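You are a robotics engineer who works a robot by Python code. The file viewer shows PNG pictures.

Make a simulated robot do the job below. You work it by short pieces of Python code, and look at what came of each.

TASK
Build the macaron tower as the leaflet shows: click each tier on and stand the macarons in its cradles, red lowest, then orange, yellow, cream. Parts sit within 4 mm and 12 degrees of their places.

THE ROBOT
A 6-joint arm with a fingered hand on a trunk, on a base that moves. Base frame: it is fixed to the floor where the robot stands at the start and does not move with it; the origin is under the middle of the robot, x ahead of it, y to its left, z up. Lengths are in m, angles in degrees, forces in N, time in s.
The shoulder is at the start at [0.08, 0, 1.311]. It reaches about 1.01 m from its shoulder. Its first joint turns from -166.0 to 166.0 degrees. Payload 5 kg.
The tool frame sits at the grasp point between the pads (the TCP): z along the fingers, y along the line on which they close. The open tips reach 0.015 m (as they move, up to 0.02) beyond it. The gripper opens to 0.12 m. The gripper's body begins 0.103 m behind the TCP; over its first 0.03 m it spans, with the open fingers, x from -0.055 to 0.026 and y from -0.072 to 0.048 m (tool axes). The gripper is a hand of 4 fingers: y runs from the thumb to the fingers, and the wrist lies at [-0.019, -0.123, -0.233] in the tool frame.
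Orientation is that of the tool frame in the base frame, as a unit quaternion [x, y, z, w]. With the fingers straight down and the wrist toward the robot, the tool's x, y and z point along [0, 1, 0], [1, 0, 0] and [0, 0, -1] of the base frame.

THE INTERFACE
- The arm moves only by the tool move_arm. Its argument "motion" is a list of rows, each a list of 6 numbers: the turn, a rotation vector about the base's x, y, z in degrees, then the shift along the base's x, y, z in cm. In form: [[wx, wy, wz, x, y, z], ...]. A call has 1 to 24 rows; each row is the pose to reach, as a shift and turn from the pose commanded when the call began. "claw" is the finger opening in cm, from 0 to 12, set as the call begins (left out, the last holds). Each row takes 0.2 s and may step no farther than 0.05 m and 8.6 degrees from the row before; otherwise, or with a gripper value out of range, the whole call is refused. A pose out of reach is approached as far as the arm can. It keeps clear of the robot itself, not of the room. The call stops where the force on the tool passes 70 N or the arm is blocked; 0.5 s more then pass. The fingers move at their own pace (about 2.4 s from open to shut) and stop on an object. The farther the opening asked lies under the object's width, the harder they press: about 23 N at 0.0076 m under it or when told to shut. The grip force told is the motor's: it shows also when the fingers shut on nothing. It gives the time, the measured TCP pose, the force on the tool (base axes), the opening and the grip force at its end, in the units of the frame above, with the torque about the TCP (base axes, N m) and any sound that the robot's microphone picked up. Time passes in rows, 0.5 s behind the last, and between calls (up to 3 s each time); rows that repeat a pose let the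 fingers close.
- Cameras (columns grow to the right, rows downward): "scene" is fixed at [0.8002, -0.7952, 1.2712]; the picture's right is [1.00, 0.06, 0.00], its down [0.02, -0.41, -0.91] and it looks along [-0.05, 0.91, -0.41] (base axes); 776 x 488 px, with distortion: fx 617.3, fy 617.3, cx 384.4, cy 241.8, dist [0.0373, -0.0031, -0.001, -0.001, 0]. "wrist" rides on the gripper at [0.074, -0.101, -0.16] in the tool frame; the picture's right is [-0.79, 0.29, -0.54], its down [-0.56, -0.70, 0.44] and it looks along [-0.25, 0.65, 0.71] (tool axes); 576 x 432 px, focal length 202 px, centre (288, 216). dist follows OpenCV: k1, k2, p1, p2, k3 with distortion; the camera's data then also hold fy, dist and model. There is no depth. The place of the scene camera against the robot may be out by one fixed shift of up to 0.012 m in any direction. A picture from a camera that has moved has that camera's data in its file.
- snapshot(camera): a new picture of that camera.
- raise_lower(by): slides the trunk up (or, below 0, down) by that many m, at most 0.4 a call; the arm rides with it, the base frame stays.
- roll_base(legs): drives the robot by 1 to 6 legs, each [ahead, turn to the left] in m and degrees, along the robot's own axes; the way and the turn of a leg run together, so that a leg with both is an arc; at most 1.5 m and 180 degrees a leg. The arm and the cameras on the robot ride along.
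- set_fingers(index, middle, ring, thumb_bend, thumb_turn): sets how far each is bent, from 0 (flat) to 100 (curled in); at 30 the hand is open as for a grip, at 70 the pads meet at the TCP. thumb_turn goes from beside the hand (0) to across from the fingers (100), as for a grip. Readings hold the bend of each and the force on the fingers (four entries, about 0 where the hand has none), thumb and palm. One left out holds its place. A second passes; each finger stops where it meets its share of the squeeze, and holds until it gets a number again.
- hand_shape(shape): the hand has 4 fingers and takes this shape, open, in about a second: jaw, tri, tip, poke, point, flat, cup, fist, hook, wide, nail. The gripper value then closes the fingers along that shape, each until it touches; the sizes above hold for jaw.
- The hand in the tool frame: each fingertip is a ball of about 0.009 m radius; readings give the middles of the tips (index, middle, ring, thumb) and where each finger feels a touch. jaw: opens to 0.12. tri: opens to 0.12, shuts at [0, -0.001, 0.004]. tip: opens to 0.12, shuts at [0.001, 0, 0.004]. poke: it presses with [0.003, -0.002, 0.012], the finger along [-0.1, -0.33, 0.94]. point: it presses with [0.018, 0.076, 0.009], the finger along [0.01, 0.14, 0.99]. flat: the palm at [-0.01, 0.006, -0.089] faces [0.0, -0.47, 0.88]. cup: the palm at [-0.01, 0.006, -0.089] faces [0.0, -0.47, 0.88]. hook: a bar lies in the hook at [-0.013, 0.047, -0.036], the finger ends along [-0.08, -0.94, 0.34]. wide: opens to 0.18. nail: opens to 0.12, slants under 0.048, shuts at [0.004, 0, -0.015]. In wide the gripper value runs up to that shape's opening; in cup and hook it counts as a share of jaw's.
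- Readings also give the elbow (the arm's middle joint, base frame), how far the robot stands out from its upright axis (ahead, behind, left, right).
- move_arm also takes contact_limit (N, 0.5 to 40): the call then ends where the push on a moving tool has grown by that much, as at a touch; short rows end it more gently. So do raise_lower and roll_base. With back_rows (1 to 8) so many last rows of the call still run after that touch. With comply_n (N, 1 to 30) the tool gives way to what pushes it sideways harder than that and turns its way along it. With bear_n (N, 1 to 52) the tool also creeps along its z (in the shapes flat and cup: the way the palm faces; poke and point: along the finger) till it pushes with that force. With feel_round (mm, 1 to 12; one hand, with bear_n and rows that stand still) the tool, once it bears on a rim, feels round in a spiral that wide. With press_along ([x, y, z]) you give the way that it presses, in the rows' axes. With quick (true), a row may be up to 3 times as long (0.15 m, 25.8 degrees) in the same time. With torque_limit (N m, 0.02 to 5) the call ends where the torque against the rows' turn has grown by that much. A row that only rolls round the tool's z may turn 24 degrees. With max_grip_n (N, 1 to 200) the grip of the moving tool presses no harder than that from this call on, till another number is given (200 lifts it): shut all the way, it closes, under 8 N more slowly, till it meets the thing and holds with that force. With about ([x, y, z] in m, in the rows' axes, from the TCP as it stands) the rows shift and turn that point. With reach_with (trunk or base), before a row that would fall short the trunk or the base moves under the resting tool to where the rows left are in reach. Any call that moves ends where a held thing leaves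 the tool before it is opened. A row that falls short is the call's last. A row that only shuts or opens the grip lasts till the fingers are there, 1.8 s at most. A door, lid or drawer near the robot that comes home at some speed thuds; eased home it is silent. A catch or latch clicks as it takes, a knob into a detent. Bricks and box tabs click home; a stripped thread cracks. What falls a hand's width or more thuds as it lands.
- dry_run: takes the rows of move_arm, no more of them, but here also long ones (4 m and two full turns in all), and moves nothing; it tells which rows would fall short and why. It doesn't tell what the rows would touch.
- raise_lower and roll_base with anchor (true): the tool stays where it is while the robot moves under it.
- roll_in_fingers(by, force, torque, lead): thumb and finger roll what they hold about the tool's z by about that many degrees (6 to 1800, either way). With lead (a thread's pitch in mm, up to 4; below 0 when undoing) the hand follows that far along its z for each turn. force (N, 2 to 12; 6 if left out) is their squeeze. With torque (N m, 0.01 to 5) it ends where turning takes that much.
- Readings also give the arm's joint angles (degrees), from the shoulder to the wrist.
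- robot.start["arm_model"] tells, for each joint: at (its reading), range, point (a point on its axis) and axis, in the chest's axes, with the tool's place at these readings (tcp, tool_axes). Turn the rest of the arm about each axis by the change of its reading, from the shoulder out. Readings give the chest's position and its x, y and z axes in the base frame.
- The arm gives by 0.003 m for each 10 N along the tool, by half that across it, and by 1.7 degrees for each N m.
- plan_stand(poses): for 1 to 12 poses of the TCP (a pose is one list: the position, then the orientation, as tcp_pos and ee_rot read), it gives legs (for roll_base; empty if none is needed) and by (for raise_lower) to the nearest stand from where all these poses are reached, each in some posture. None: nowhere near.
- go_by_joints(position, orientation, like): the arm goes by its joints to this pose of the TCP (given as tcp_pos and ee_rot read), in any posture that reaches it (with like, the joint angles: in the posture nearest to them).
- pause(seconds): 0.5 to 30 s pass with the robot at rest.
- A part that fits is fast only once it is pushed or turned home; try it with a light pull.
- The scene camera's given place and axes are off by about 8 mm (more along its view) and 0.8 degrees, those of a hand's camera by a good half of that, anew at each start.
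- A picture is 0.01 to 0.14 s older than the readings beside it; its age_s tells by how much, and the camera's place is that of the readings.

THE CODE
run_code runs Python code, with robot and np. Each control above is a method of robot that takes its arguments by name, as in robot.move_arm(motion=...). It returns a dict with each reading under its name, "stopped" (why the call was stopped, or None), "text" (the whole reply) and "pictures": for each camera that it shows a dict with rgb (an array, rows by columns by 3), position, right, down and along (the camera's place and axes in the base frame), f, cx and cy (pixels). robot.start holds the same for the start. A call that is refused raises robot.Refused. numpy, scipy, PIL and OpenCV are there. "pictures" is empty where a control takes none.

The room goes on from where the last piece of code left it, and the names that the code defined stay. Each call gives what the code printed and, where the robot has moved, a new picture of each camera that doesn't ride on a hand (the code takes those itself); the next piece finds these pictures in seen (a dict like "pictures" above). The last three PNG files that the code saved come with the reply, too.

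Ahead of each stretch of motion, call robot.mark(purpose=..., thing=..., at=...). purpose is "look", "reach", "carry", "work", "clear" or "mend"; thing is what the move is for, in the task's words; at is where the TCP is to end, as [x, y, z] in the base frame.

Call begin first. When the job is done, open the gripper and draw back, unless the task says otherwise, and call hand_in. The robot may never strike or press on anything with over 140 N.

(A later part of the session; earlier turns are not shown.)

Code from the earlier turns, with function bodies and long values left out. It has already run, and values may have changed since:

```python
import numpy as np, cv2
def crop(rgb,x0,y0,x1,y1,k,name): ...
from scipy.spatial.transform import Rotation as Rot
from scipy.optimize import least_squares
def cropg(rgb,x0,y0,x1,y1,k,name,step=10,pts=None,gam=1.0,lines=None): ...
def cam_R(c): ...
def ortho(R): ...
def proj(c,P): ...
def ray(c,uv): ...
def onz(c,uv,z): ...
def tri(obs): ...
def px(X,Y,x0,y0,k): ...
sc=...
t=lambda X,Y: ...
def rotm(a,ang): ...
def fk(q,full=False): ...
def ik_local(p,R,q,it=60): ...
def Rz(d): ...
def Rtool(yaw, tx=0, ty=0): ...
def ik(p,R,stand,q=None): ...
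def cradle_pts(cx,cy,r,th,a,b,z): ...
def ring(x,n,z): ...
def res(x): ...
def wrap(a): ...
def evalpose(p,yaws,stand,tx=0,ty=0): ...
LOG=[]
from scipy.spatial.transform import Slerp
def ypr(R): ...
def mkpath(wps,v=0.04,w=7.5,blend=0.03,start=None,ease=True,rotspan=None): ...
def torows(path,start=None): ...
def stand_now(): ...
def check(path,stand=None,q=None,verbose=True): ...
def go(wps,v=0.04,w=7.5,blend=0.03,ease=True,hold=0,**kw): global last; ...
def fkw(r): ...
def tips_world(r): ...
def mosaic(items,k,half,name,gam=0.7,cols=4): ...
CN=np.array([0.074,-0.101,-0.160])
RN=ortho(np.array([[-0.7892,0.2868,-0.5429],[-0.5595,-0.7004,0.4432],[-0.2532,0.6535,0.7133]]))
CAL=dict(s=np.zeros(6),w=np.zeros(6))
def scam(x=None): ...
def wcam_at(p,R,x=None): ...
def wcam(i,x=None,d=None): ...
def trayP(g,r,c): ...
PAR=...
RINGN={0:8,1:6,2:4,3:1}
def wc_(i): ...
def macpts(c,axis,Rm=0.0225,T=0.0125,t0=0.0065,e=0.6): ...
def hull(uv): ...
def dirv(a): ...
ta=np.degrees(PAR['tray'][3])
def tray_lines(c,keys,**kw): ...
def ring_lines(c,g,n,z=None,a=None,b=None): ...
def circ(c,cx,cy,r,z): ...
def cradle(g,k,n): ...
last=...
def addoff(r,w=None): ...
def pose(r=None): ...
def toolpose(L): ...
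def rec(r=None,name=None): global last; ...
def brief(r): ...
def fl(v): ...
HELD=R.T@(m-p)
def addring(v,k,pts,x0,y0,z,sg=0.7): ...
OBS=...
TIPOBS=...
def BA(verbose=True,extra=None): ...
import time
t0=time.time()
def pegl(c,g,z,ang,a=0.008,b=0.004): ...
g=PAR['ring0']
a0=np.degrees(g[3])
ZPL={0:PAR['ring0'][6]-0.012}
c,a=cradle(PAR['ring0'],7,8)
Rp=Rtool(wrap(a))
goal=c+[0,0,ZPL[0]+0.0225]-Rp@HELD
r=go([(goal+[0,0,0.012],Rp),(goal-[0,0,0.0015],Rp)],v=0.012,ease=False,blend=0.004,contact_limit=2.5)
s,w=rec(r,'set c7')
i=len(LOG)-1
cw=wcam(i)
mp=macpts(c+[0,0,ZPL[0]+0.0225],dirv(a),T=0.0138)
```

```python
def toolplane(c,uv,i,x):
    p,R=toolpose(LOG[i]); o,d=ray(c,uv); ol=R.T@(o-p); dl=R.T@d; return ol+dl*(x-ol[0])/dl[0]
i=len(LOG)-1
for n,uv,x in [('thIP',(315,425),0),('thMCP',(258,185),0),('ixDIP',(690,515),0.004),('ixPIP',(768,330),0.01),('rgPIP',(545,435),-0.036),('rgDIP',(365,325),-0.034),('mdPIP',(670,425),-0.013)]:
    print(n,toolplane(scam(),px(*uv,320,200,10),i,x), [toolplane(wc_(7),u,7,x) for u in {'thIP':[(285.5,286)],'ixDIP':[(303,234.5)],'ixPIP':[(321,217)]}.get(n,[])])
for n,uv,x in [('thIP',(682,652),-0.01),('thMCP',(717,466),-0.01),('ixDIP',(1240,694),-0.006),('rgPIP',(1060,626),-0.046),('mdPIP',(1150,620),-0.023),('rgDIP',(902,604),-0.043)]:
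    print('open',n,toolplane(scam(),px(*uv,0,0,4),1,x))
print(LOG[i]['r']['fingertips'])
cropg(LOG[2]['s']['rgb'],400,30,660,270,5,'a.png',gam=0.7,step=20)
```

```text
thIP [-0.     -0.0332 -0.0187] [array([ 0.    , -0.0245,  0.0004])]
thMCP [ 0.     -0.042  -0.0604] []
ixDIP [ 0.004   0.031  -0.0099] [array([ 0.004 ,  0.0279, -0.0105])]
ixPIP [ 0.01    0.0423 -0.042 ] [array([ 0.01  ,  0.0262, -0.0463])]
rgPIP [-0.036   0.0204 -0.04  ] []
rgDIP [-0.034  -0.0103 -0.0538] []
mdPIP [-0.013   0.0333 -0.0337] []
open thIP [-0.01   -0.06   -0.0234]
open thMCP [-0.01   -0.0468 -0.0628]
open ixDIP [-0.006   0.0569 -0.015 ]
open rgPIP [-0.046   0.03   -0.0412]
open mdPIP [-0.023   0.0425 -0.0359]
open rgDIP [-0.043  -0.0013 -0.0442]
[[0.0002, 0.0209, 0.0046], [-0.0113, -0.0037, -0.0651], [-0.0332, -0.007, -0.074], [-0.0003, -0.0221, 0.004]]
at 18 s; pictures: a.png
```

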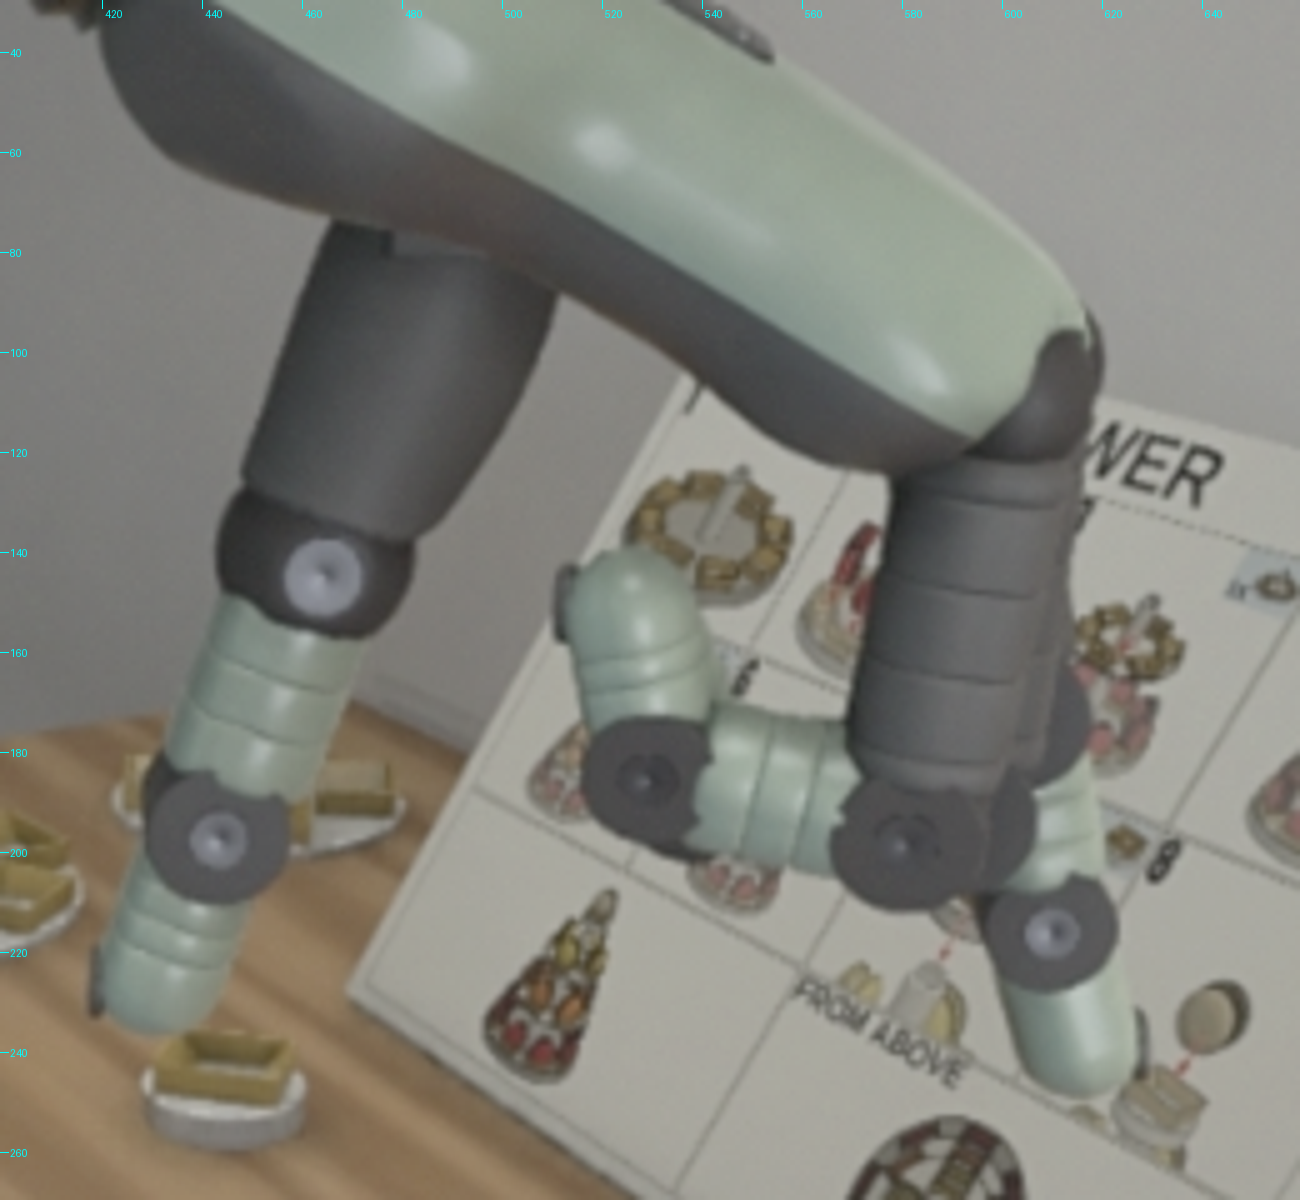

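```python
def seg(a,b,ra,rb,n=5): return [np.r_[np.array(a)+(np.array(b)-a)*t,ra+(rb-ra)*t] for t in np.linspace(0,1,n)]
def handmodel(width):
    h=width/2+0.0092; d=h-0.0215
    tt=(0,-h,0.004);ti=(0,-0.0332-0.6*d,-0.019);tm=(0,-0.042-0.12*d,-0.061);tb=(0,-0.04,-0.11)
    it=(0,h,0.0045);id_=(0.003,0.031+0.62*d,-0.011);ip=(0.010,0.042+0.2*d,-0.042);im=(0.018,0.035,-0.09)
    mp=(-0.013,0.035,-0.035);md=(-0.012,0.003,-0.042);mm=(-0.013,0.037,-0.09);rp=(-0.036,0.023,-0.04);rd=(-0.034,-0.008,-0.05);rm=(-0.04,0.03,-0.09)
    return np.array(seg(tt,ti,.0095,.011)+seg(ti,tm,.011,.013,7)+seg(tm,tb,.014,.018)+seg(it,id_,.009,.010)+seg(id_,ip,.01,.011,6)+seg(ip,im,.011,.012)+seg(mp,md,.011,.01)+seg(mp,mm,.011,.012)+seg(rp,rd,.011,.01)+seg(rp,rm,.011,.012))
def sd_cyl(P,c,axis,R,H,rr=0.0):
    d=P-c; h=d@axis; rad=np.linalg.norm(d-np.outer(h,axis),axis=1); q=np.c_[rad-R+rr,np.abs(h)-H+rr]
    return np.linalg.norm(np.maximum(q,0),axis=1)+np.minimum(q.max(1),0)-rr
Z=np.array([0,0,1.])
MACS={('t',)+k:(trayP(PAR['tray'],*k),dirv(ta)) for k in sc}   # standing macarons
del MACS[('t',0,1)]; c,a=cradle(PAR['ring0'],7,8); MACS[('c',0,7)]=(c+[0,0,ZPL[0]+0.0225],dirv(a))
CYL={}  # name:(cx,cy,z0,z1,R)
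g=PAR['ring0']; CYL['post0']=(g[0],g[1],0.8,0.880,0.0137); CYL['peg0']=(g[0],g[1],0.8,0.887,0.008); CYL['pl0']=(g[0],g[1],0.8,g[6],0.107)
CYL['T2']=(0.714,0.445,0.8,0.82,0.088);CYL['T2p']=(0.714,0.445,0.8,0.877,0.014);CYL['T3']=(0.879,0.565,0.8,0.82,0.068);CYL['T3p']=(0.879,0.565,0.8,0.877,0.014);CYL['cap']=(0.852,0.236,0.8,0.827,0.031)
LA,LB,LC=PAR[('p','lBL')],PAR[('p','lBR')],PAR[('p','lTR')]; LN=np.cross(LB-LA,LC-LB); LN/=np.linalg.norm(LN); LN*=np.sign(-LN[0]); LU=(LB-LA)/np.linalg.norm(LB-LA)
def clearance(path,width,skip=(),held=None,sub=4,start=None):
    H=handmodel(width)
    if held is not None: H=np.vstack([H,held])
    pp=[start or pose()]+list(path); best={}
    for (p0,Ra),(p1,Rb) in zip(pp[:-1],pp[1:]):
        for t in np.arange(1,sub+1)/sub:
            P=(1-t)*(p0+H[:,:3]@Ra.T)+t*(p1+H[:,:3]@Rb.T); D={}
            for k,(c,ax) in MACS.items():
                if k not in skip: D[k]=(sd_cyl(P,c,ax,0.0225,0.0135,0.007)-H[:,3]).min()
            for k,(cx,cy,z0,z1,R_) in CYL.items():
                if k not in skip: D[k]=(sd_cyl(P,np.array([cx,cy,(z0+z1)/2]),Z,R_,(z1-z0)/2)-H[:,3]).min()
            D['leaflet']=(np.hypot((P-LA)@LN,np.maximum(0,-(P-LA)@LU))-H[:,3]).min()
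            for k,v in D.items(): best[k]=min(best.get(k,9),v)
    return [(k,round(float(v)*1e3,1)) for k,v in sorted(best.items(),key=lambda kv:kv[1])[:3]]
def heldmodel(c,axis=(0,1,0)):
    a=np.array(axis,float);u=np.cross(a,[0,0,1.]);u/=np.linalg.norm(u);v=np.cross(a,u)
    return np.array([np.r_[np.array(c)+0.0145*(np.cos(t)*u+np.sin(t)*v)+sg*0.005*a,0.008] for t in np.linspace(0,2*np.pi,12,endpoint=False) for sg in(-1,1)])
TIPZ=np.array([0,0,0.0043])
def pickpose(key,ty=0,dz=0.002):
    R=Rtool(ta,0,ty); return MACS[('t',)+key][0]+[0,0,dz]-R@TIPZ,R
def placepose(tier,k,yaw,ty,held):
    n=RINGN[tier]; c,a=cradle(TOW[tier],k,n); R=Rtool(a+round((yaw-a)/90)*90,0,ty); cen=c+[0,0,TOW[tier][6]-0.012+0.0225]
    return cen-R@held,R,cen,a
TOW={0:PAR['ring0'].copy()}
MACS.update({k:(trayP(PAR['tray'],*k[1:]),dirv(ta)) for k in MACS if k[0]=='t'})
def midR(Ra,Rb,t): return Slerp([0,1],Rot.from_matrix([Ra,Rb]))(t).as_matrix()
def arc(start,goal,zup,zdn,zmid=None,via=None,pre=0.0):
    (p,R),(g,Rg)=start,goal
    w=[(np.r_[p[:2],zup],midR(R,Rg,0.0))]
    if via is not None: w.append((np.array(via,float),midR(R,Rg,0.5)))
    elif zmid: w.append((np.r_[(p[:2]+g[:2])/2,zmid],midR(R,Rg,0.5)))
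    return w+[(np.r_[g[:2],zdn],Rg),(g+[0,0,pre],Rg)]
PLAN=[((0,2),0,6,-60,8,{}),((2,1),0,0,30,0,{}),((1,3),0,1,75,0,{}),((3,3),-5,2,120,-15,{}),((3,4),-12,3,-15,0,{}),((2,4),-5,4,30,0,{}),((0,4),0,5,75,-8,{})]
def simulate(PLAN,tier,zt,zw,st=None,stand=None,q=None,wopen=0.042):
    save=dict(MACS); st=st or pose(); q=last['joint angles'] if q is None else q; prev=[k for k in MACS if k[0]=='c'][-1:]
    try:
        for key,ty,k,yaw,ty2,o in PLAN:
            pk=pickpose(key,ty); path=mkpath(arc(st,pk,o.get('zback',zw),zt-0.01),start=st,blend=0.03)
            m=check(path,stand,q,False); q=m[3]; print(key,'reach rows',len(path),'marg %.1f err %.4f ez %.2f'%(m[0],m[2],m[1]),clearance(path,wopen,start=st,skip=['pl%d'%tier]))
            held=pk[1].T@(MACS.pop(('t',)+key)[0]-pk[0]); g,R,cen,a=placepose(tier,k,yaw,ty2,held)
            path=mkpath(arc(pk,(g,R),zt,o.get('zw',zw),zmid=o.get('zmid')),start=pk,blend=0.03)
            m=check(path,stand,q,False); q=m[3]; print('   ->',k,'rows',len(path),'marg %.1f err %.4f ez %.2f'%(m[0],m[2],m[1]),clearance(path,0.0245,start=pk,held=heldmodel(held),skip=['pl%d'%tier]))
            MACS[('c',tier,k)]=(cen,dirv(a)); st=(g,R)
    finally:
        MACS.clear(); MACS.update(save)
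simulate(PLAN,0,0.905,0.925)
```

```text
(0, 2) reach rows 14 marg 14.8 err 0.0001 ez 1.02 [(('t', 1, 2), 6.1), (('t', 0, 2), 7.2), (('c', 0, 7), 7.3)]
   -> 6 rows 20 marg 7.9 err 0.0001 ez 1.02 [(('t', 0, 3), 9.4), (('t', 1, 2), 12.3), (('c', 0, 7), 18.0)]
(2, 1) reach rows 20 marg 7.6 err 0.0000 ez 1.02 [(('t', 1, 1), 5.4), (('t', 3, 1), 6.1), (('c', 0, 6), 7.2)]
   -> 0 rows 12 marg 20.9 err 0.0000 ez 1.02 [(('t', 2, 2), 9.4), (('t', 2, 0), 9.4), (('t', 1, 1), 12.3)]
(1, 3) reach rows 15 marg 21.0 err 0.0000 ez 1.02 [(('t', 0, 3), 5.4), (('t', 2, 3), 6.1), (('c', 0, 0), 7.2)]
   -> 1 rows 17 marg 13.3 err 0.0000 ez 1.02 [(('t', 1, 4), 9.4), (('t', 1, 2), 9.4), (('t', 0, 3), 12.2)]
(3, 3) reach rows 16 marg 18.9 err 0.0000 ez 1.02 [(('t', 2, 3), 5.4), (('t', 3, 3), 7.2), (('c', 0, 1), 7.2)]
   -> 2 rows 17 marg 8.3 err 0.0000 ez 1.02 [(('t', 3, 4), 9.7), (('t', 2, 3), 12.3), ('peg0', 14.1)]
(3, 4) reach rows 18 marg 8.6 err 0.0001 ez 1.02 [(('t', 2, 4), 5.3), (('t', 3, 4), 7.2), (('c', 0, 2), 7.2)]
   -> 3 rows 19 marg 10.2 err 0.0001 ez 1.02 [('peg0', 10.2), (('t', 2, 4), 12.1), ('post0', 15.2)]
(2, 4) reach rows 18 marg 9.4 err 0.0001 ez 1.02 [(('t', 1, 4), 5.4), (('t', 2, 4), 7.2), (('c', 0, 3), 7.2)]
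   -> 4 rows 17 marg 4.3 err 0.0001 ez 1.02 [(('t', 2, 3), 9.4), (('t', 1, 4), 12.3), (('c', 0, 3), 17.8)]
(0, 4) reach rows 17 marg 4.1 err 0.0001 ez 1.02 [(('t', 1, 4), 6.1), (('c', 0, 4), 7.2), (('t', 0, 4), 7.2)]
   -> 5 rows 16 marg 6.7 err 0.0001 ez 1.02 [(('t', 0, 3), 9.4), (('t', 1, 4), 12.4), (('c', 0, 4), 18.0)]
at 18 s; pictures: none, as the robot has not moved
```

```python
def runpath(path,prefix=0,**kw):
    global last
    m=check(path,verbose=False); assert m[2]<0.002,('unreachable',m)
    rows=[[0.]*6]*prefix+[[float(x) for x in row] for row in torows(path)]; assert len(rows)<=24,len(rows)
    r=robot.move_arm(motion=rows,**kw); last=r; addoff(r); brief(r); return r
COL={(0,0):'yellow',(0,1):'red',(0,2):'red',(0,3):'orange',(0,4):'red',(1,0):'yellow',(1,1):'orange',(1,2):'cream',(1,3):'red',(1,4):'orange',(2,0):'orange',(2,1):'red',(2,2):'yellow',(2,3):'orange',(2,4):'red',(3,0):'yellow',(3,1):'orange',(3,3):'red',(3,4):'red'}
def release(claw,thing):
    global last
    robot.mark(purpose='clear',thing=thing,at=fl(pose()[0]))
    r=robot.move_arm(motion=[[0.]*6],claw=claw); last=r; print('released: w',r['gripper_width'],r['finger forces'],r['stopped'])
def fetch(key,ty,zw,zt,claw=4.2):
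    global last,HELD
    pk=pickpose(key,ty); robot.mark(purpose='reach',thing=COL[key]+' macaron',at=fl(pk[0]))
    r=runpath(mkpath(arc(pose(),pk,zw,zt-0.01),blend=0.03),claw=claw); assert r['stopped'] is None
    rec(r,'at %s'%(key,)); p,R=pose(); e=R.T@(p-pk[0]); print('pick err (tool) mm',e*1e3); assert np.abs(e).max()<0.004
    r=robot.move_arm(motion=[[0.]*6],claw=0,max_grip_n=4); last=r; brief(r); rec(r,'grip')
    assert 0.021<r['gripper_width']<0.0275 and min(r['finger forces'][0],r['finger forces'][4])>2
    p,R=pose(); HELD=R.T@(MACS.pop(('t',)+key)[0]-p); HELD[1]=(r['fingertips'][0][1]+r['fingertips'][3][1])/2+0.0003; print('held',HELD*1e3)
def carry(key,tier,k,yaw,ty,zt,zw,zmid=None,via=None):
    g,R,cen,a=placepose(tier,k,yaw,ty,HELD); robot.mark(purpose='carry',thing=COL[key]+' macaron',at=fl(g))
    r=runpath(mkpath(arc(pose(),(g,R),zt,zw,zmid=zmid,via=via,pre=0.015),blend=0.03)); assert r['stopped'] is None
    rec(r,'over %d %d'%(tier,k)); assert 0.021<r['gripper_width']<0.0275
    p,_=pose(); print('over err mm',(p-g)*1e3)
def setdown(tier,k,yaw,ty):
    g,R,cen,a=placepose(tier,k,yaw,ty,HELD)
    r=runpath([(g+[0,0,0.009],R),(g-[0,0,0.002],R)],contact_limit=2.5)
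    rec(r,'set %d %d'%(tier,k)); p,_=pose(); print('set err mm',(p-g)*1e3); MACS[('c',tier,k)]=(cen,dirv(a)); return (p-g)
def mac_lines(c,keys): return [hull(proj(c,macpts(*MACS[k],T=0.0138))) for k in keys if ((MACS[k][0]-c['position'])@c['along'])>0.05]
def show(tier,name='a.png',box=(130,130,400,400),k=4):
    i=len(LOG)-1; c=wcam(i); cropg(LOG[i]['w']['rgb'],*box,k,name,gam=0.7,step=20,lines=mac_lines(c,[q for q in MACS if q[:2]==('c',tier)])+ring_lines(c,TOW[tier],RINGN[tier]))
def cycle(j,tier=0,zt=0.905,zw=0.925):
    key,ty,k,yaw,ty2,o=PLAN[j]
    release(4.2,'red macaron'); fetch(key,ty,zw,zt); carry(key,tier,k,yaw,ty2,zt,zw); e=setdown(tier,k,yaw,ty2); return e
cycle(0); show(0)
```

```text
released: w 0.0431 [0.1, 0.0, 0.0, 0.0, 0.0, 0.1] None
t=23.5 stop None p [ 0.8243 -0.2093  0.8344] ypr [51.1 -0.1 -0.3] F [-0.3, -0.2, -1.3] w 0.0431 ff [0.0, 0.0, 0.1, 0.0, 0.1, 0.1] cz 1.429
pick err (tool) mm [ 0.8669  0.3715 -0.0754]
t=25.2 stop None p [ 0.8239 -0.2092  0.834 ] ypr [51.   0.  -0.4] F [-0.21, -0.23, 0.22] w 0.0274 ff [2.8, 0.1, 0.0, 0.0, 3.7, 0.1] cz 1.429
   > touch: [[0.001, 0.0169, 0.0039], -, -, [-0.0001, -0.0111, 0.0033]]
held [-1.323   1.9     6.0882]
t=29.7 stop None p [0.6885 0.0745 0.8608] ypr [-60.3  -0.    8.2] F [-0.2, -0.7, 0.6] w 0.0274 ff [3.2, 0.0, 0.0, 0.0, 3.1, 0.0] cz 1.429
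   > touch: [[0.0008, 0.0163, 0.0036], -, -, [-0.0004, -0.0115, 0.0034]]
over err mm [ 2.9991 -3.7457 13.8733]
t=30.9 stop None p [0.6859 0.0796 0.8467] ypr [-60.2  -0.    8.3] F [-0.3, -0.6, -0.6] w 0.0274 ff [3.1, 0.0, 0.0, 0.0, 3.1, 0.1] cz 1.429
   > touch: [[0.0004, 0.0159, 0.0041], -, -, [0.0, -0.0117, 0.0034]]
set err mm [ 0.3744  1.5046 -0.5352]
at 31 s; pictures: scene, a.png
```

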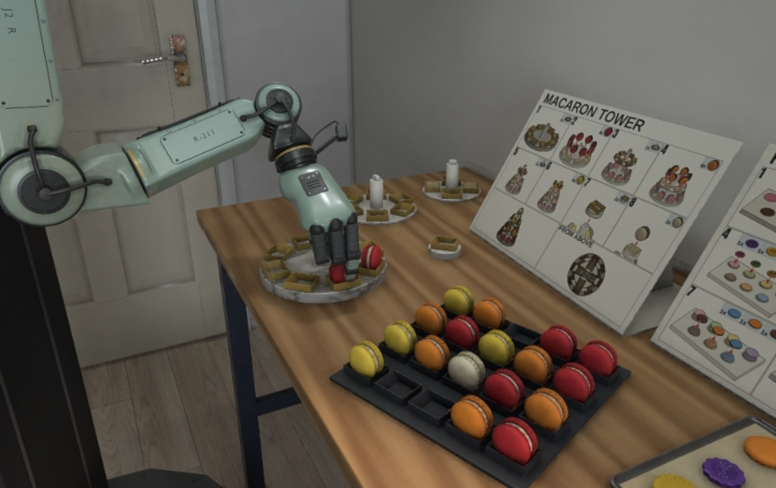

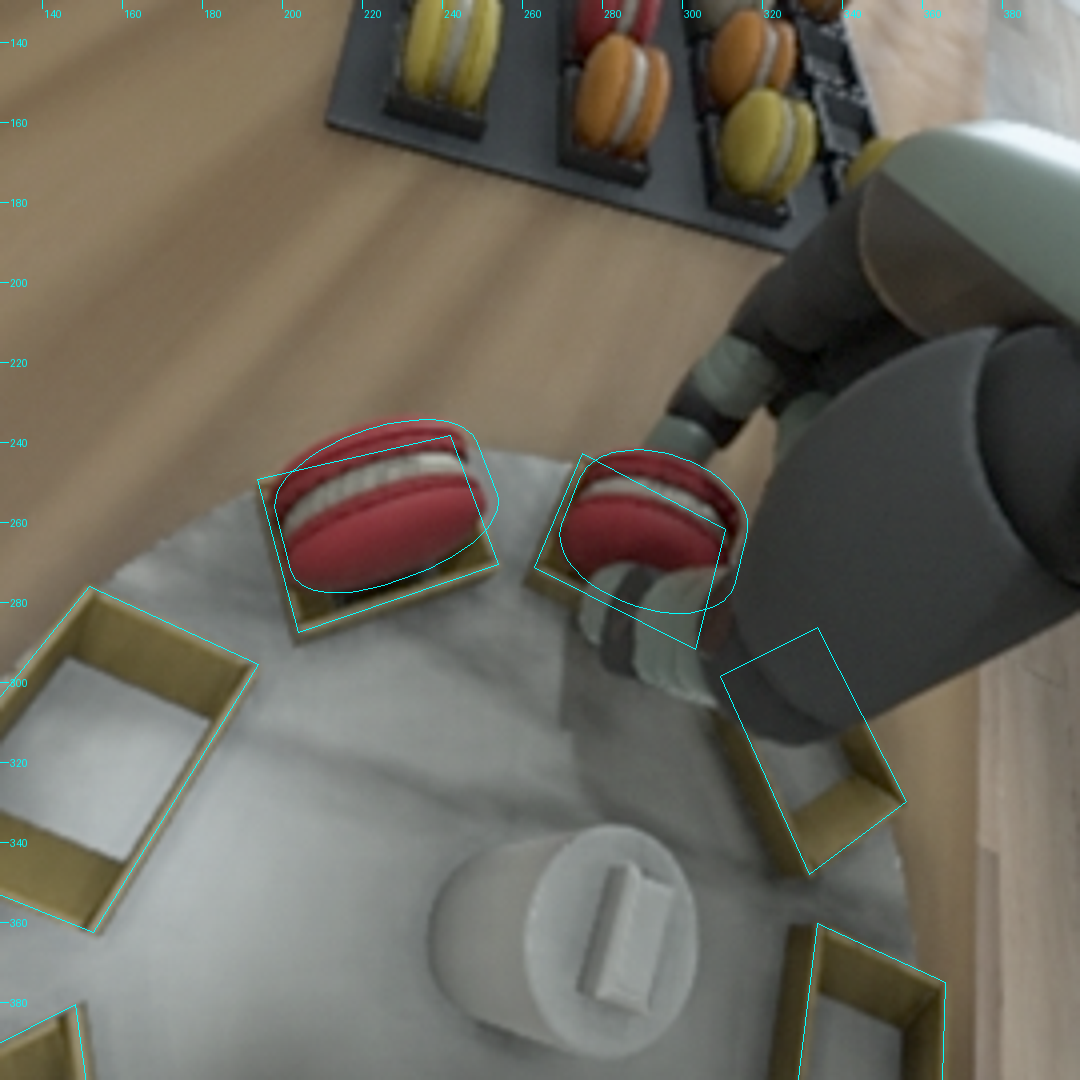

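```python
def plog(n=6):
  for j,L in list(enumerate(LOG))[-n:]:
    p=np.array(L['r']['tcp_pos']); w=L['w']; pf,Rf=fkw(L['r']); Rc=ortho(cam_R(w)).T@RN; pc=w['position']-Rc@CN
    print(j,L['name'].ljust(10),'est',pose(L['r'])[0],'fk',pf,'| cam-fk',np.round((pc-pf)*1e3,1),'tcp-fk',np.round((p-pf)*1e3,1),np.round(ypr(Rc),2),np.round(ypr(Rf),2),L['r']['joint angles'])
plog(7)
i=len(LOG)-1;c=wcam(i)
cropg(LOG[i]['w']['rgb'],185,220,335,320,10,'a.png',gam=0.7,lines=mac_lines(c,[('c',0,7),('c',0,6)])+ring_lines(c,TOW[0],8))
cropg(LOG[i]['s']['rgb'],300,225,400,305,12,'b.png',gam=0.7,lines=mac_lines(scam(),[('c',0,7),('c',0,6)]))
c=wcam(i-1);cropg(LOG[i-1]['w']['rgb'],185,220,335,320,10,'c.png',gam=0.7,lines=mac_lines(c,[('c',0,7)])+ring_lines(c,TOW[0],8))
```

```text
6 grip1      est [ 0.7845 -0.1757  0.8342] fk [ 0.7837 -0.175   0.8333] | cam-fk [ 1.  -0.8  0.4] tcp-fk [ 1.4 -1.4  0.7] [51.13  0.   -0.1 ] [51.18 -0.12 -0.17] [28.8, 12.4, 0.0, 88.5, 37.2, -95.9, -80.0]
7 hov c7     est [0.7252 0.1234 0.8683] fk [0.7247 0.1244 0.8674] | cam-fk [ 0.9 -0.1 -0.1] tcp-fk [-0.2 -2.1  0.7] [-15.08   0.13   0.53] [-15.11   0.05   0.53] [-36.0, -9.1, 0.0, 119.0, -25.3, -82.6, 42.8]
8 set c7     est [0.7253 0.1275 0.8461] fk [0.7248 0.1284 0.8452] | cam-fk [ 1.3 -1.5  1.5] tcp-fk [ 1.6 -0.4  1.1] [-15.59  -0.04   0.11] [-15.48  -0.08  -0.  ] [-37.1, -9.2, 0.0, 115.3, -26.6, -80.0, 45.5]
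9 at (0, 2)  est [ 0.8243 -0.2089  0.8345] fk [ 0.8235 -0.2083  0.8336] | cam-fk [1.1 0.6 0.8] tcp-fk [ 0.4 -1.4  1.2] [51.18 -0.03 -0.29] [51.13 -0.06 -0.32] [29.3, 19.9, 0.0, 77.8, 37.0, -93.5, -82.4]
10 grip       est [ 0.8238 -0.209   0.8341] fk [ 0.8231 -0.2084  0.8332] | cam-fk [0.8 1.7 1.1] tcp-fk [ 0.5 -0.9  1.6] [51.26 -0.02 -0.35] [51.06  0.03 -0.42] [29.3, 19.8, 0.0, 77.9, 36.9, -93.4, -82.4]
11 over 0 6   est [0.6883 0.0746 0.8608] fk [0.6877 0.0755 0.8599] | cam-fk [ 1.  -0.4  2.1] tcp-fk [ 0.3 -1.7  1.4] [-60.34   0.2    8.31] [-60.29   0.04   8.11] [-41.2, -10.2, 0.0, 117.9, -38.4, -101.1, 88.7]
12 set 0 6    est [0.6859 0.0797 0.8466] fk [0.6853 0.0807 0.8457] | cam-fk [0.8 0.3 0.8] tcp-fk [-0.4 -1.3  0.2] [-60.13   0.11   8.27] [-60.17   0.01   8.27] [-42.3, -10.5, 0.0, 115.7, -38.3, -99.6, 91.1]
at 31 s; pictures: a.png, b.png, c.png
```

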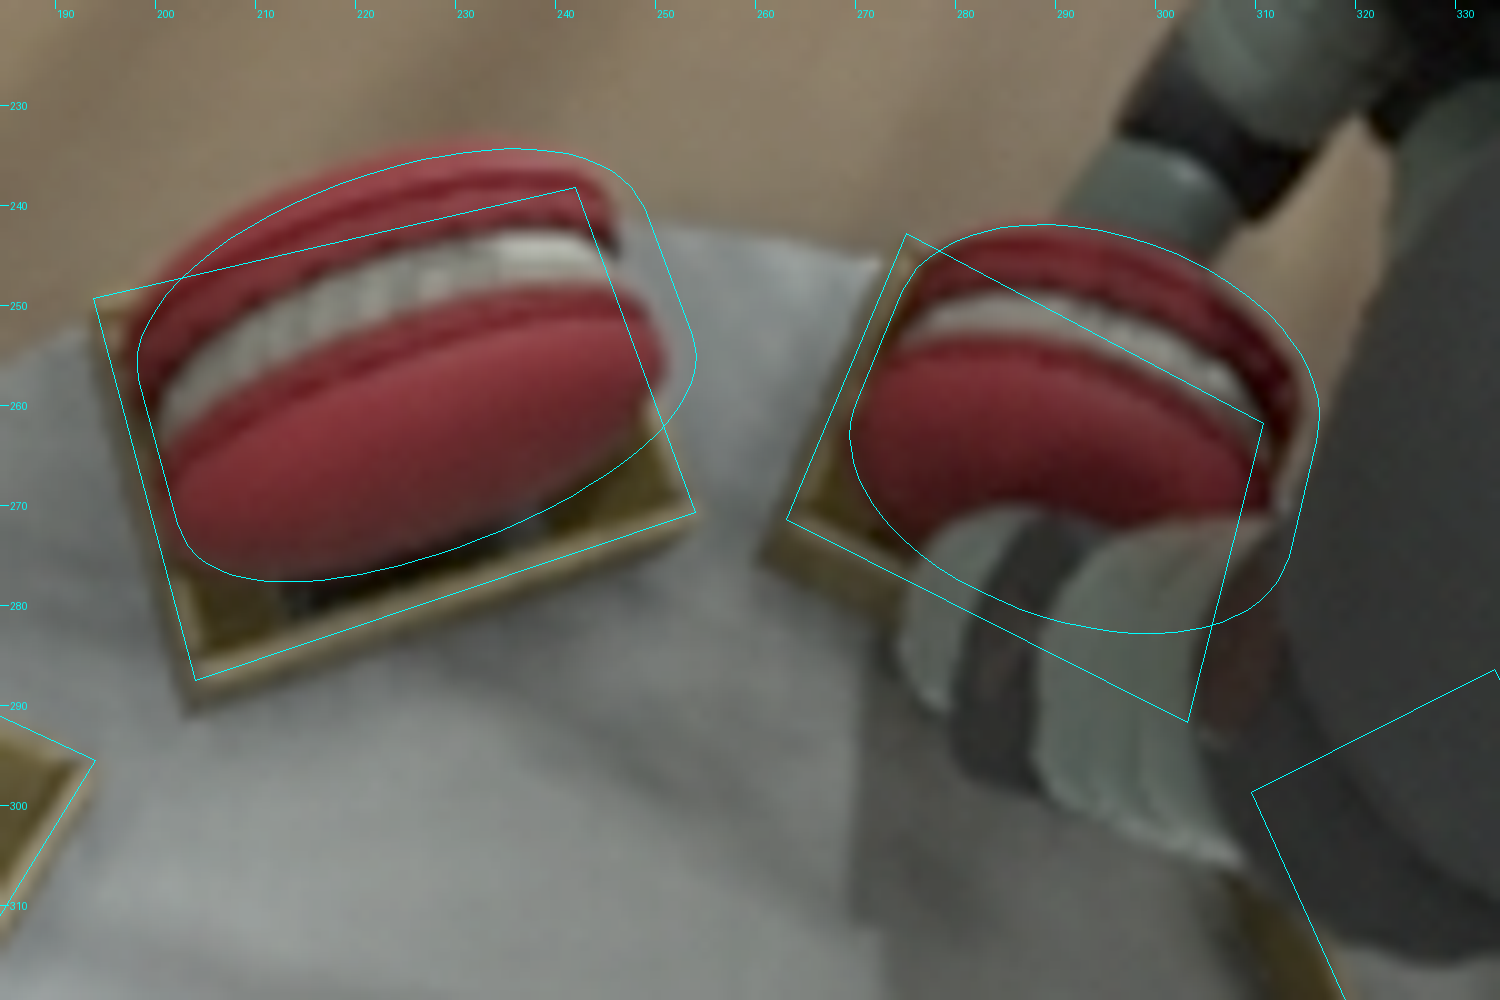

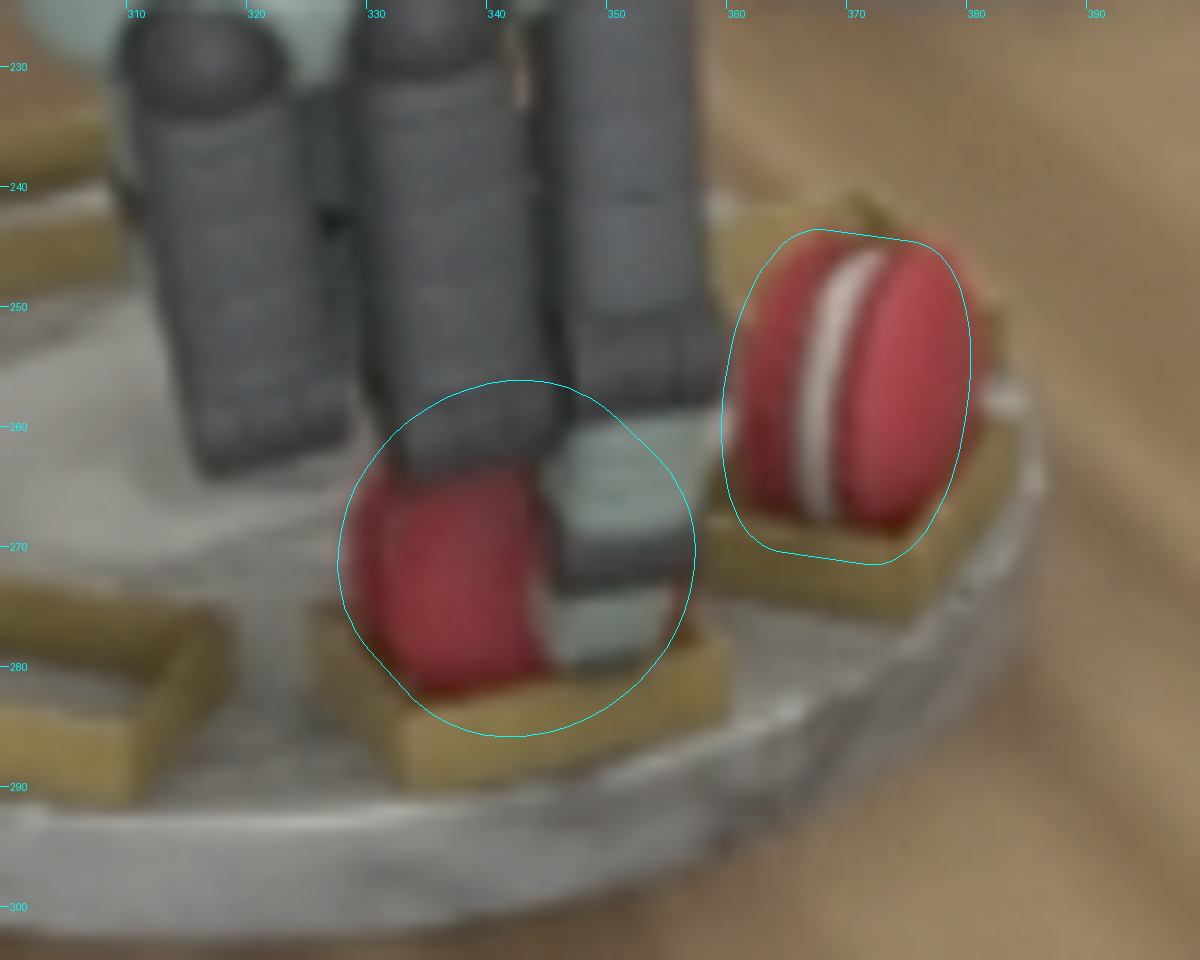

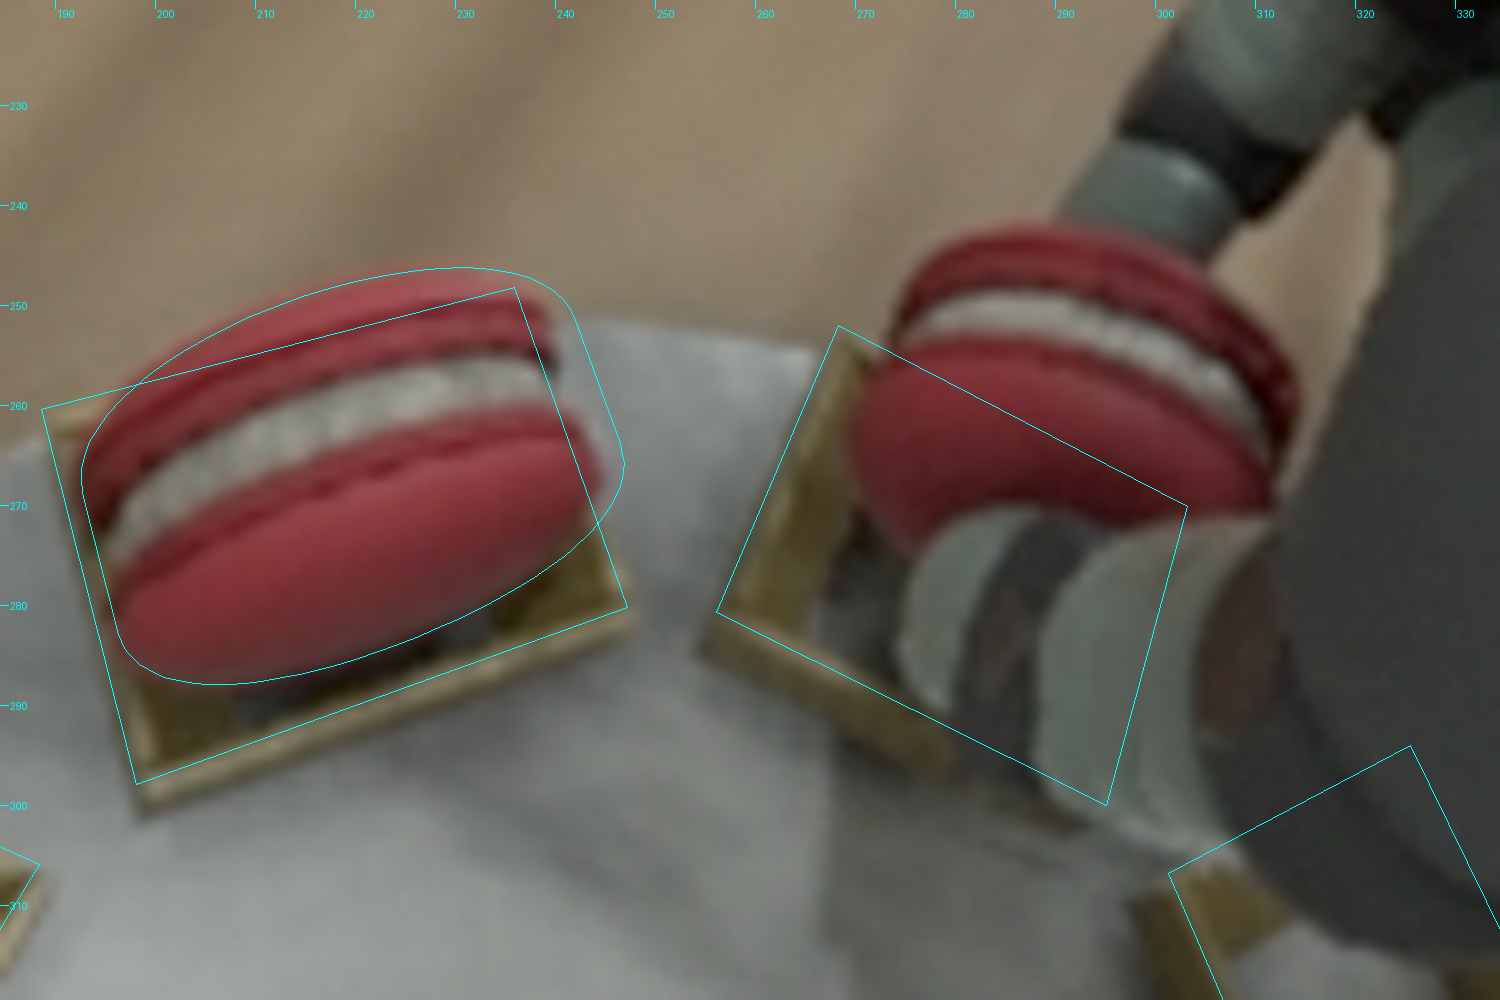

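```python
CMD=None
def cmdpose(): return CMD if CMD is not None else pose()
def runpath(path,prefix=0,**kw):
    global last,CMD
    m=check(path,verbose=False); assert m[2]<0.002,('unreachable',m)
    rows=[[0.]*6]*prefix+[[float(x) for x in row] for row in torows(path,cmdpose())]; assert len(rows)<=24,len(rows)
    r=robot.move_arm(motion=rows,**kw); last=r; addoff(r); brief(r); p,R=pose()
    CMD=None if r['stopped'] else (0.6*p+0.4*path[-1][0],midR(R,path[-1][1],0.4)); return r
def setdown(tier,k,yaw,ty):
    g,R,cen,a=placepose(tier,k,yaw,ty,HELD)
    r=runpath([(g+[0,0,0.009],R),(g+[0,0,0.002],R),(g-[0,0,0.0035],R)],contact_limit=2.5)
    rec(r,'set %d %d'%(tier,k)); p,_=pose(); print('set err mm',(p-g)*1e3); MACS[('c',tier,k)]=(cen,dirv(a)); return (p-g)
cycle(1); show(0)
```

```text
released: w 0.0427 [0.1, 0.1, 0.0, 0.1, 0.1, 0.0] None
t=37.1 stop None p [ 0.8652 -0.0726  0.8351] ypr [50.9  0.  -0.3] F [-0.2, -0.5, -1.1] w 0.0426 ff [0.0, 0.0, 0.0, 0.1, 0.1, 0.1] cz 1.429
pick err (tool) mm [ 1.067  -0.2453 -0.6209]
t=38.4 stop None p [ 0.865  -0.0727  0.8351] ypr [50.9 -0.  -0.4] F [-0.13, 0.1, 0.09] w 0.0249 ff [3.4, 0.0, 0.1, 0.0, 3.3, 0.0] cz 1.4289
   > touch: [[0.0005, 0.0128, 0.0055], -, -, [-0.0001, -0.0153, 0.0027]]
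held [-1.1574 -1.3     6.9879]
t=41.4 stop None p [0.7169 0.1965 0.8616] ypr [29.5  0.1  0.2] F [-0.1, 0.0, -0.7] w 0.0214 ff [4.1, 0.0, 0.1, 0.0, 4.1, 0.0] cz 1.429
   > touch: [[0.0008, 0.0134, 0.0048], -, -, [0.0005, -0.0142, 0.0037]]
over err mm [-1.2884  3.042  13.9045]
t=42.9 stop stopped in row 3: the force on the tool changed by as much as was asked; the commanded pose now lies on the row's line, as far along as the tool got p [0.719  0.1939 0.8478] ypr [29.6 -0.   0.2] F [0.0, 0.8, 1.6] w 0.0209 ff [4.4, 0.0, 0.0, 0.1, 4.3, 0.0] cz 1.4289
   > touch: [[0.001, 0.0122, 0.0045], -, -, [-0.0002, -0.0146, 0.0038]]
   > stopped in row 3: the force on the tool changed by as much as was asked; the commanded pose now lies on the row's line, as far along as the tool got
set err mm [ 0.7626  0.2552 -0.247 ]
at 43 s; pictures: scene, a.png
```

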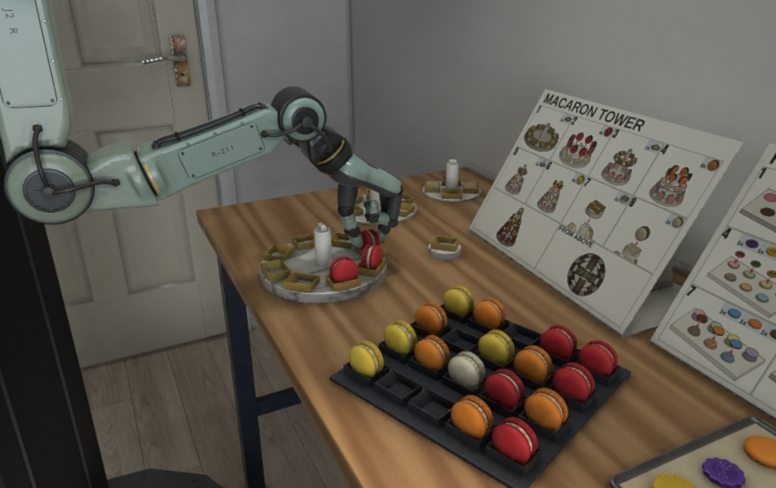

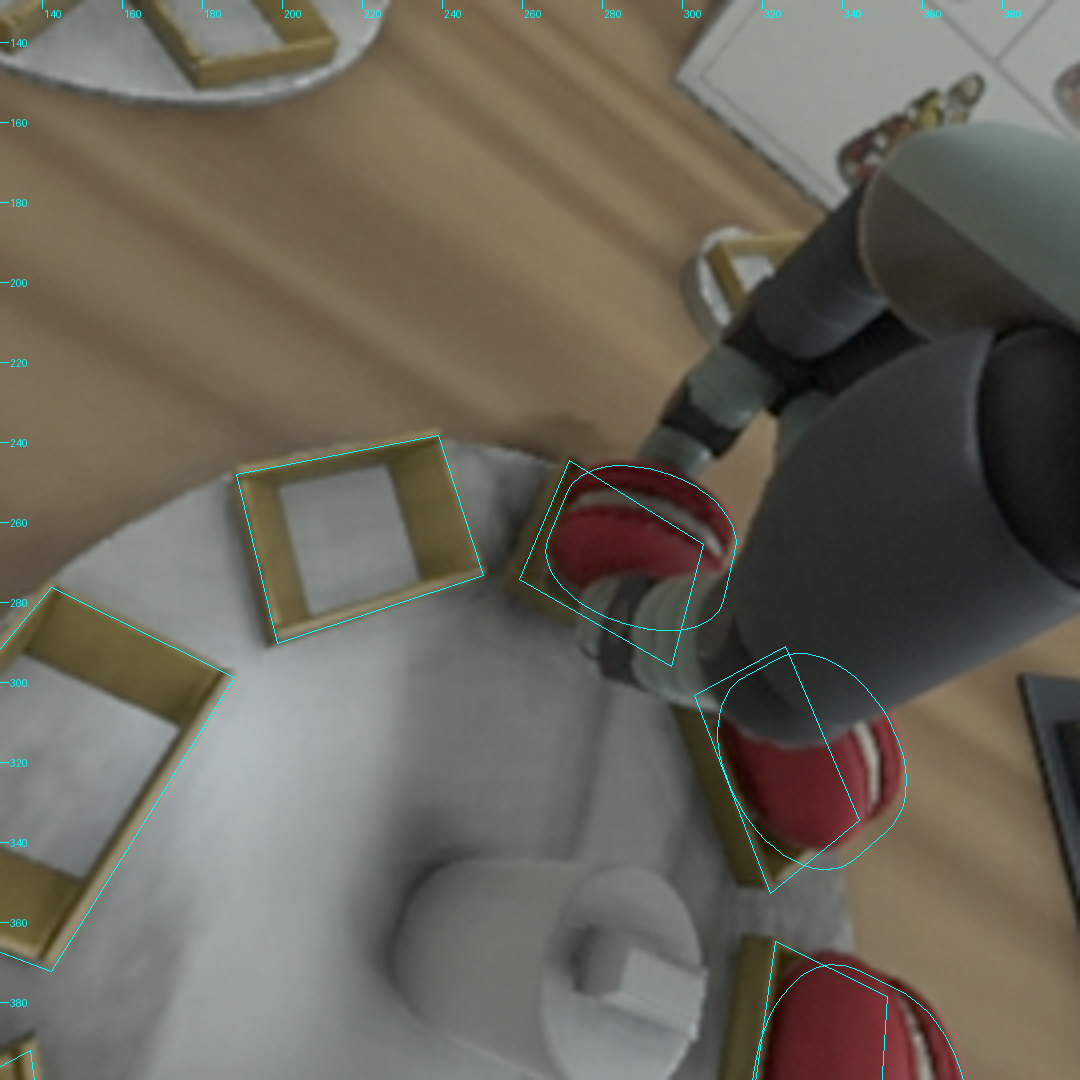

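```python
def tipmid(r): return (np.array(r['fingertips'][0])+np.array(r['fingertips'][3]))/2
def tipgap(r): return np.linalg.norm(np.array(r['fingertips'][0])-np.array(r['fingertips'][3]))
def holding(r,lo=0.040,hi=0.047): return lo<tipgap(r)<hi and min(r['finger forces'][0],r['finger forces'][4])>1.5
def fetch(key,ty,zw,zt,claw=4.2,via=None):
    global last,HELD
    pk=pickpose(key,ty); robot.mark(purpose='reach',thing=COL[key]+' macaron',at=fl(pk[0]))
    r=runpath(mkpath(arc(pose(),pk,zw,zt-0.01,via=via),blend=0.03),claw=claw); assert r['stopped'] is None
    rec(r,'at %s'%(key,)); p,R=pose(); e=R.T@(p-pk[0]); print('pick err (tool) mm',e*1e3); assert np.abs(e).max()<0.004
    r=robot.move_arm(motion=[[0.]*6],claw=0,max_grip_n=4); last=r; brief(r); rec(r,'grip'); print('gap',tipgap(r))
    assert holding(r)
    p,R=pose(); HELD=R.T@(MACS.pop(('t',)+key)[0]-p); HELD[1]=tipmid(r)[1]+0.0003; print('held',HELD*1e3)
def carry(key,tier,k,yaw,ty,zt,zw,zmid=None,via=None):
    g,R,cen,a=placepose(tier,k,yaw,ty,HELD); robot.mark(purpose='carry',thing=COL[key]+' macaron',at=fl(g))
    r=runpath(mkpath(arc(pose(),(g,R),zt,zw,zmid=zmid,via=via,pre=0.017),blend=0.03)); assert r['stopped'] is None
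    rec(r,'over %d %d'%(tier,k)); assert holding(r); HELD[1]=tipmid(r)[1]+0.0003
    p,_=pose(); print('over err mm',(p-g)*1e3)
e=cycle(2); show(0,'a.png'); assert abs(e[2])<0.003
e=cycle(3); show(0,'b.png')
```

```text
released: w 0.0384 [0.0, 0.1, 0.0, 0.0, 0.0, 0.1] None
t=48.1 stop None p [ 0.9057 -0.1946  0.8343] ypr [51.  -0.1 -0.3] F [0.4, -0.2, -0.3] w 0.0384 ff [0.1, 0.1, 0.0, 0.0, 0.0, 0.0] cz 1.429
pick err (tool) mm [ 0.9754 -3.0466 -0.0394]
t=49.6 stop None p [ 0.9067 -0.1935  0.8353] ypr [50.9 -0.1 -0.5] F [0.57, 0.66, 0.23] w 0.0191 ff [6.3, 0.1, 0.0, 0.1, 4.5, 0.0] cz 1.429
   > touch: [[0.0016, 0.0144, 0.0059], -, -, [0.0, -0.0146, 0.0034]]
gap 0.042547620379993045
held [-0.9365 -0.35    7.2544]
t=53.5 stop None p [0.6664 0.2368 0.8663] ypr [74.5 -0.  -0.1] F [-0.4, -0.4, -0.4] w 0.019 ff [5.4, 0.1, 0.0, 0.1, 5.3, 0.0] cz 1.429
   > touch: [[0.0012, 0.0119, 0.0059], -, -, [-0.0001, -0.0149, 0.0035]]
over err mm [ 0.8404  4.3504 18.0946]
t=55.1 stop stopped in row 3: the force on the tool changed by as much as was asked; the commanded pose now lies on the row's line, as far along as the tool got p [0.6667 0.2317 0.847 ] ypr [74.5 -0.1 -0.2] F [-0.6, 1.0, 0.7] w 0.019 ff [5.6, 0.0, 0.0, 0.1, 5.5, 0.1] cz 1.4289
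   > touch: [[0.0005, 0.0134, 0.006], -, -, [-0.0003, -0.0152, 0.0039]]
   > stopped in row 3: the force on the tool changed by as much as was asked; the commanded pose now lies on the row's line, as far along as the tool got
set err mm [ 1.0754 -0.6792 -1.0805]
released: w 0.0427 [0.0, 0.1, 0.0, 0.0, 0.0, 0.0] None
t=60.4 stop None p [ 0.9916 -0.0934  0.8327] ypr [51.3  0.2 -5. ] F [-1.5, 1.0, -0.1] w 0.0427 ff [0.0, 0.1, 0.1, 0.1, 0.0, 0.0] cz 1.429
pick err (tool) mm [-2.1112 -2.6269  1.8013]
t=61.7 stop None p [ 0.9925 -0.0923  0.8328] ypr [51.3  0.2 -4.9] F [0.13, -0.09, 0.18] w 0.0278 ff [3.2, 0.1, 0.0, 0.0, 3.2, 0.1] cz 1.4289
   > touch: [[0.0004, 0.0142, 0.0044], -, -, [0.0001, -0.0136, 0.003]]
gap 0.04391138804456083
held [ 2.3425 -0.25    4.7248]
t=65.5 stop None p [0.6035 0.2257 0.8655] ypr [119.4  -0.1 -14.9] F [0.5, 0.5, 0.0] w 0.0264 ff [3.3, 0.0, 0.1, 0.0, 3.6, 0.0] cz 1.429
   > touch: [[0.0011, 0.0132, 0.0051], -, -, [0.0001, -0.0136, 0.0035]]
over err mm [ 0.8181  1.2633 19.4547]
t=67.2 stop stopped in row 3: the force on the tool changed by as much as was asked; the commanded pose now lies on the row's line, as far along as the tool got p [0.6031 0.2252 0.8452] ypr [119.9  -0.1 -14.9] F [0.3, -0.4, -0.3] w 0.0265 ff [2.8, 0.0, 0.0, 0.1, 2.8, 0.0] cz 1.4289
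   > touch: [[0.0012, 0.0138, 0.0042], -, -, [-0.0002, -0.0138, 0.004]]
   > stopped in row 3: the force on the tool changed by as much as was asked; the commanded pose now lies on the row's line, as far along as the tool got
set err mm [ 0.1654  0.9881 -0.9564]
at 67 s; pictures: scene, a.png, b.png
```

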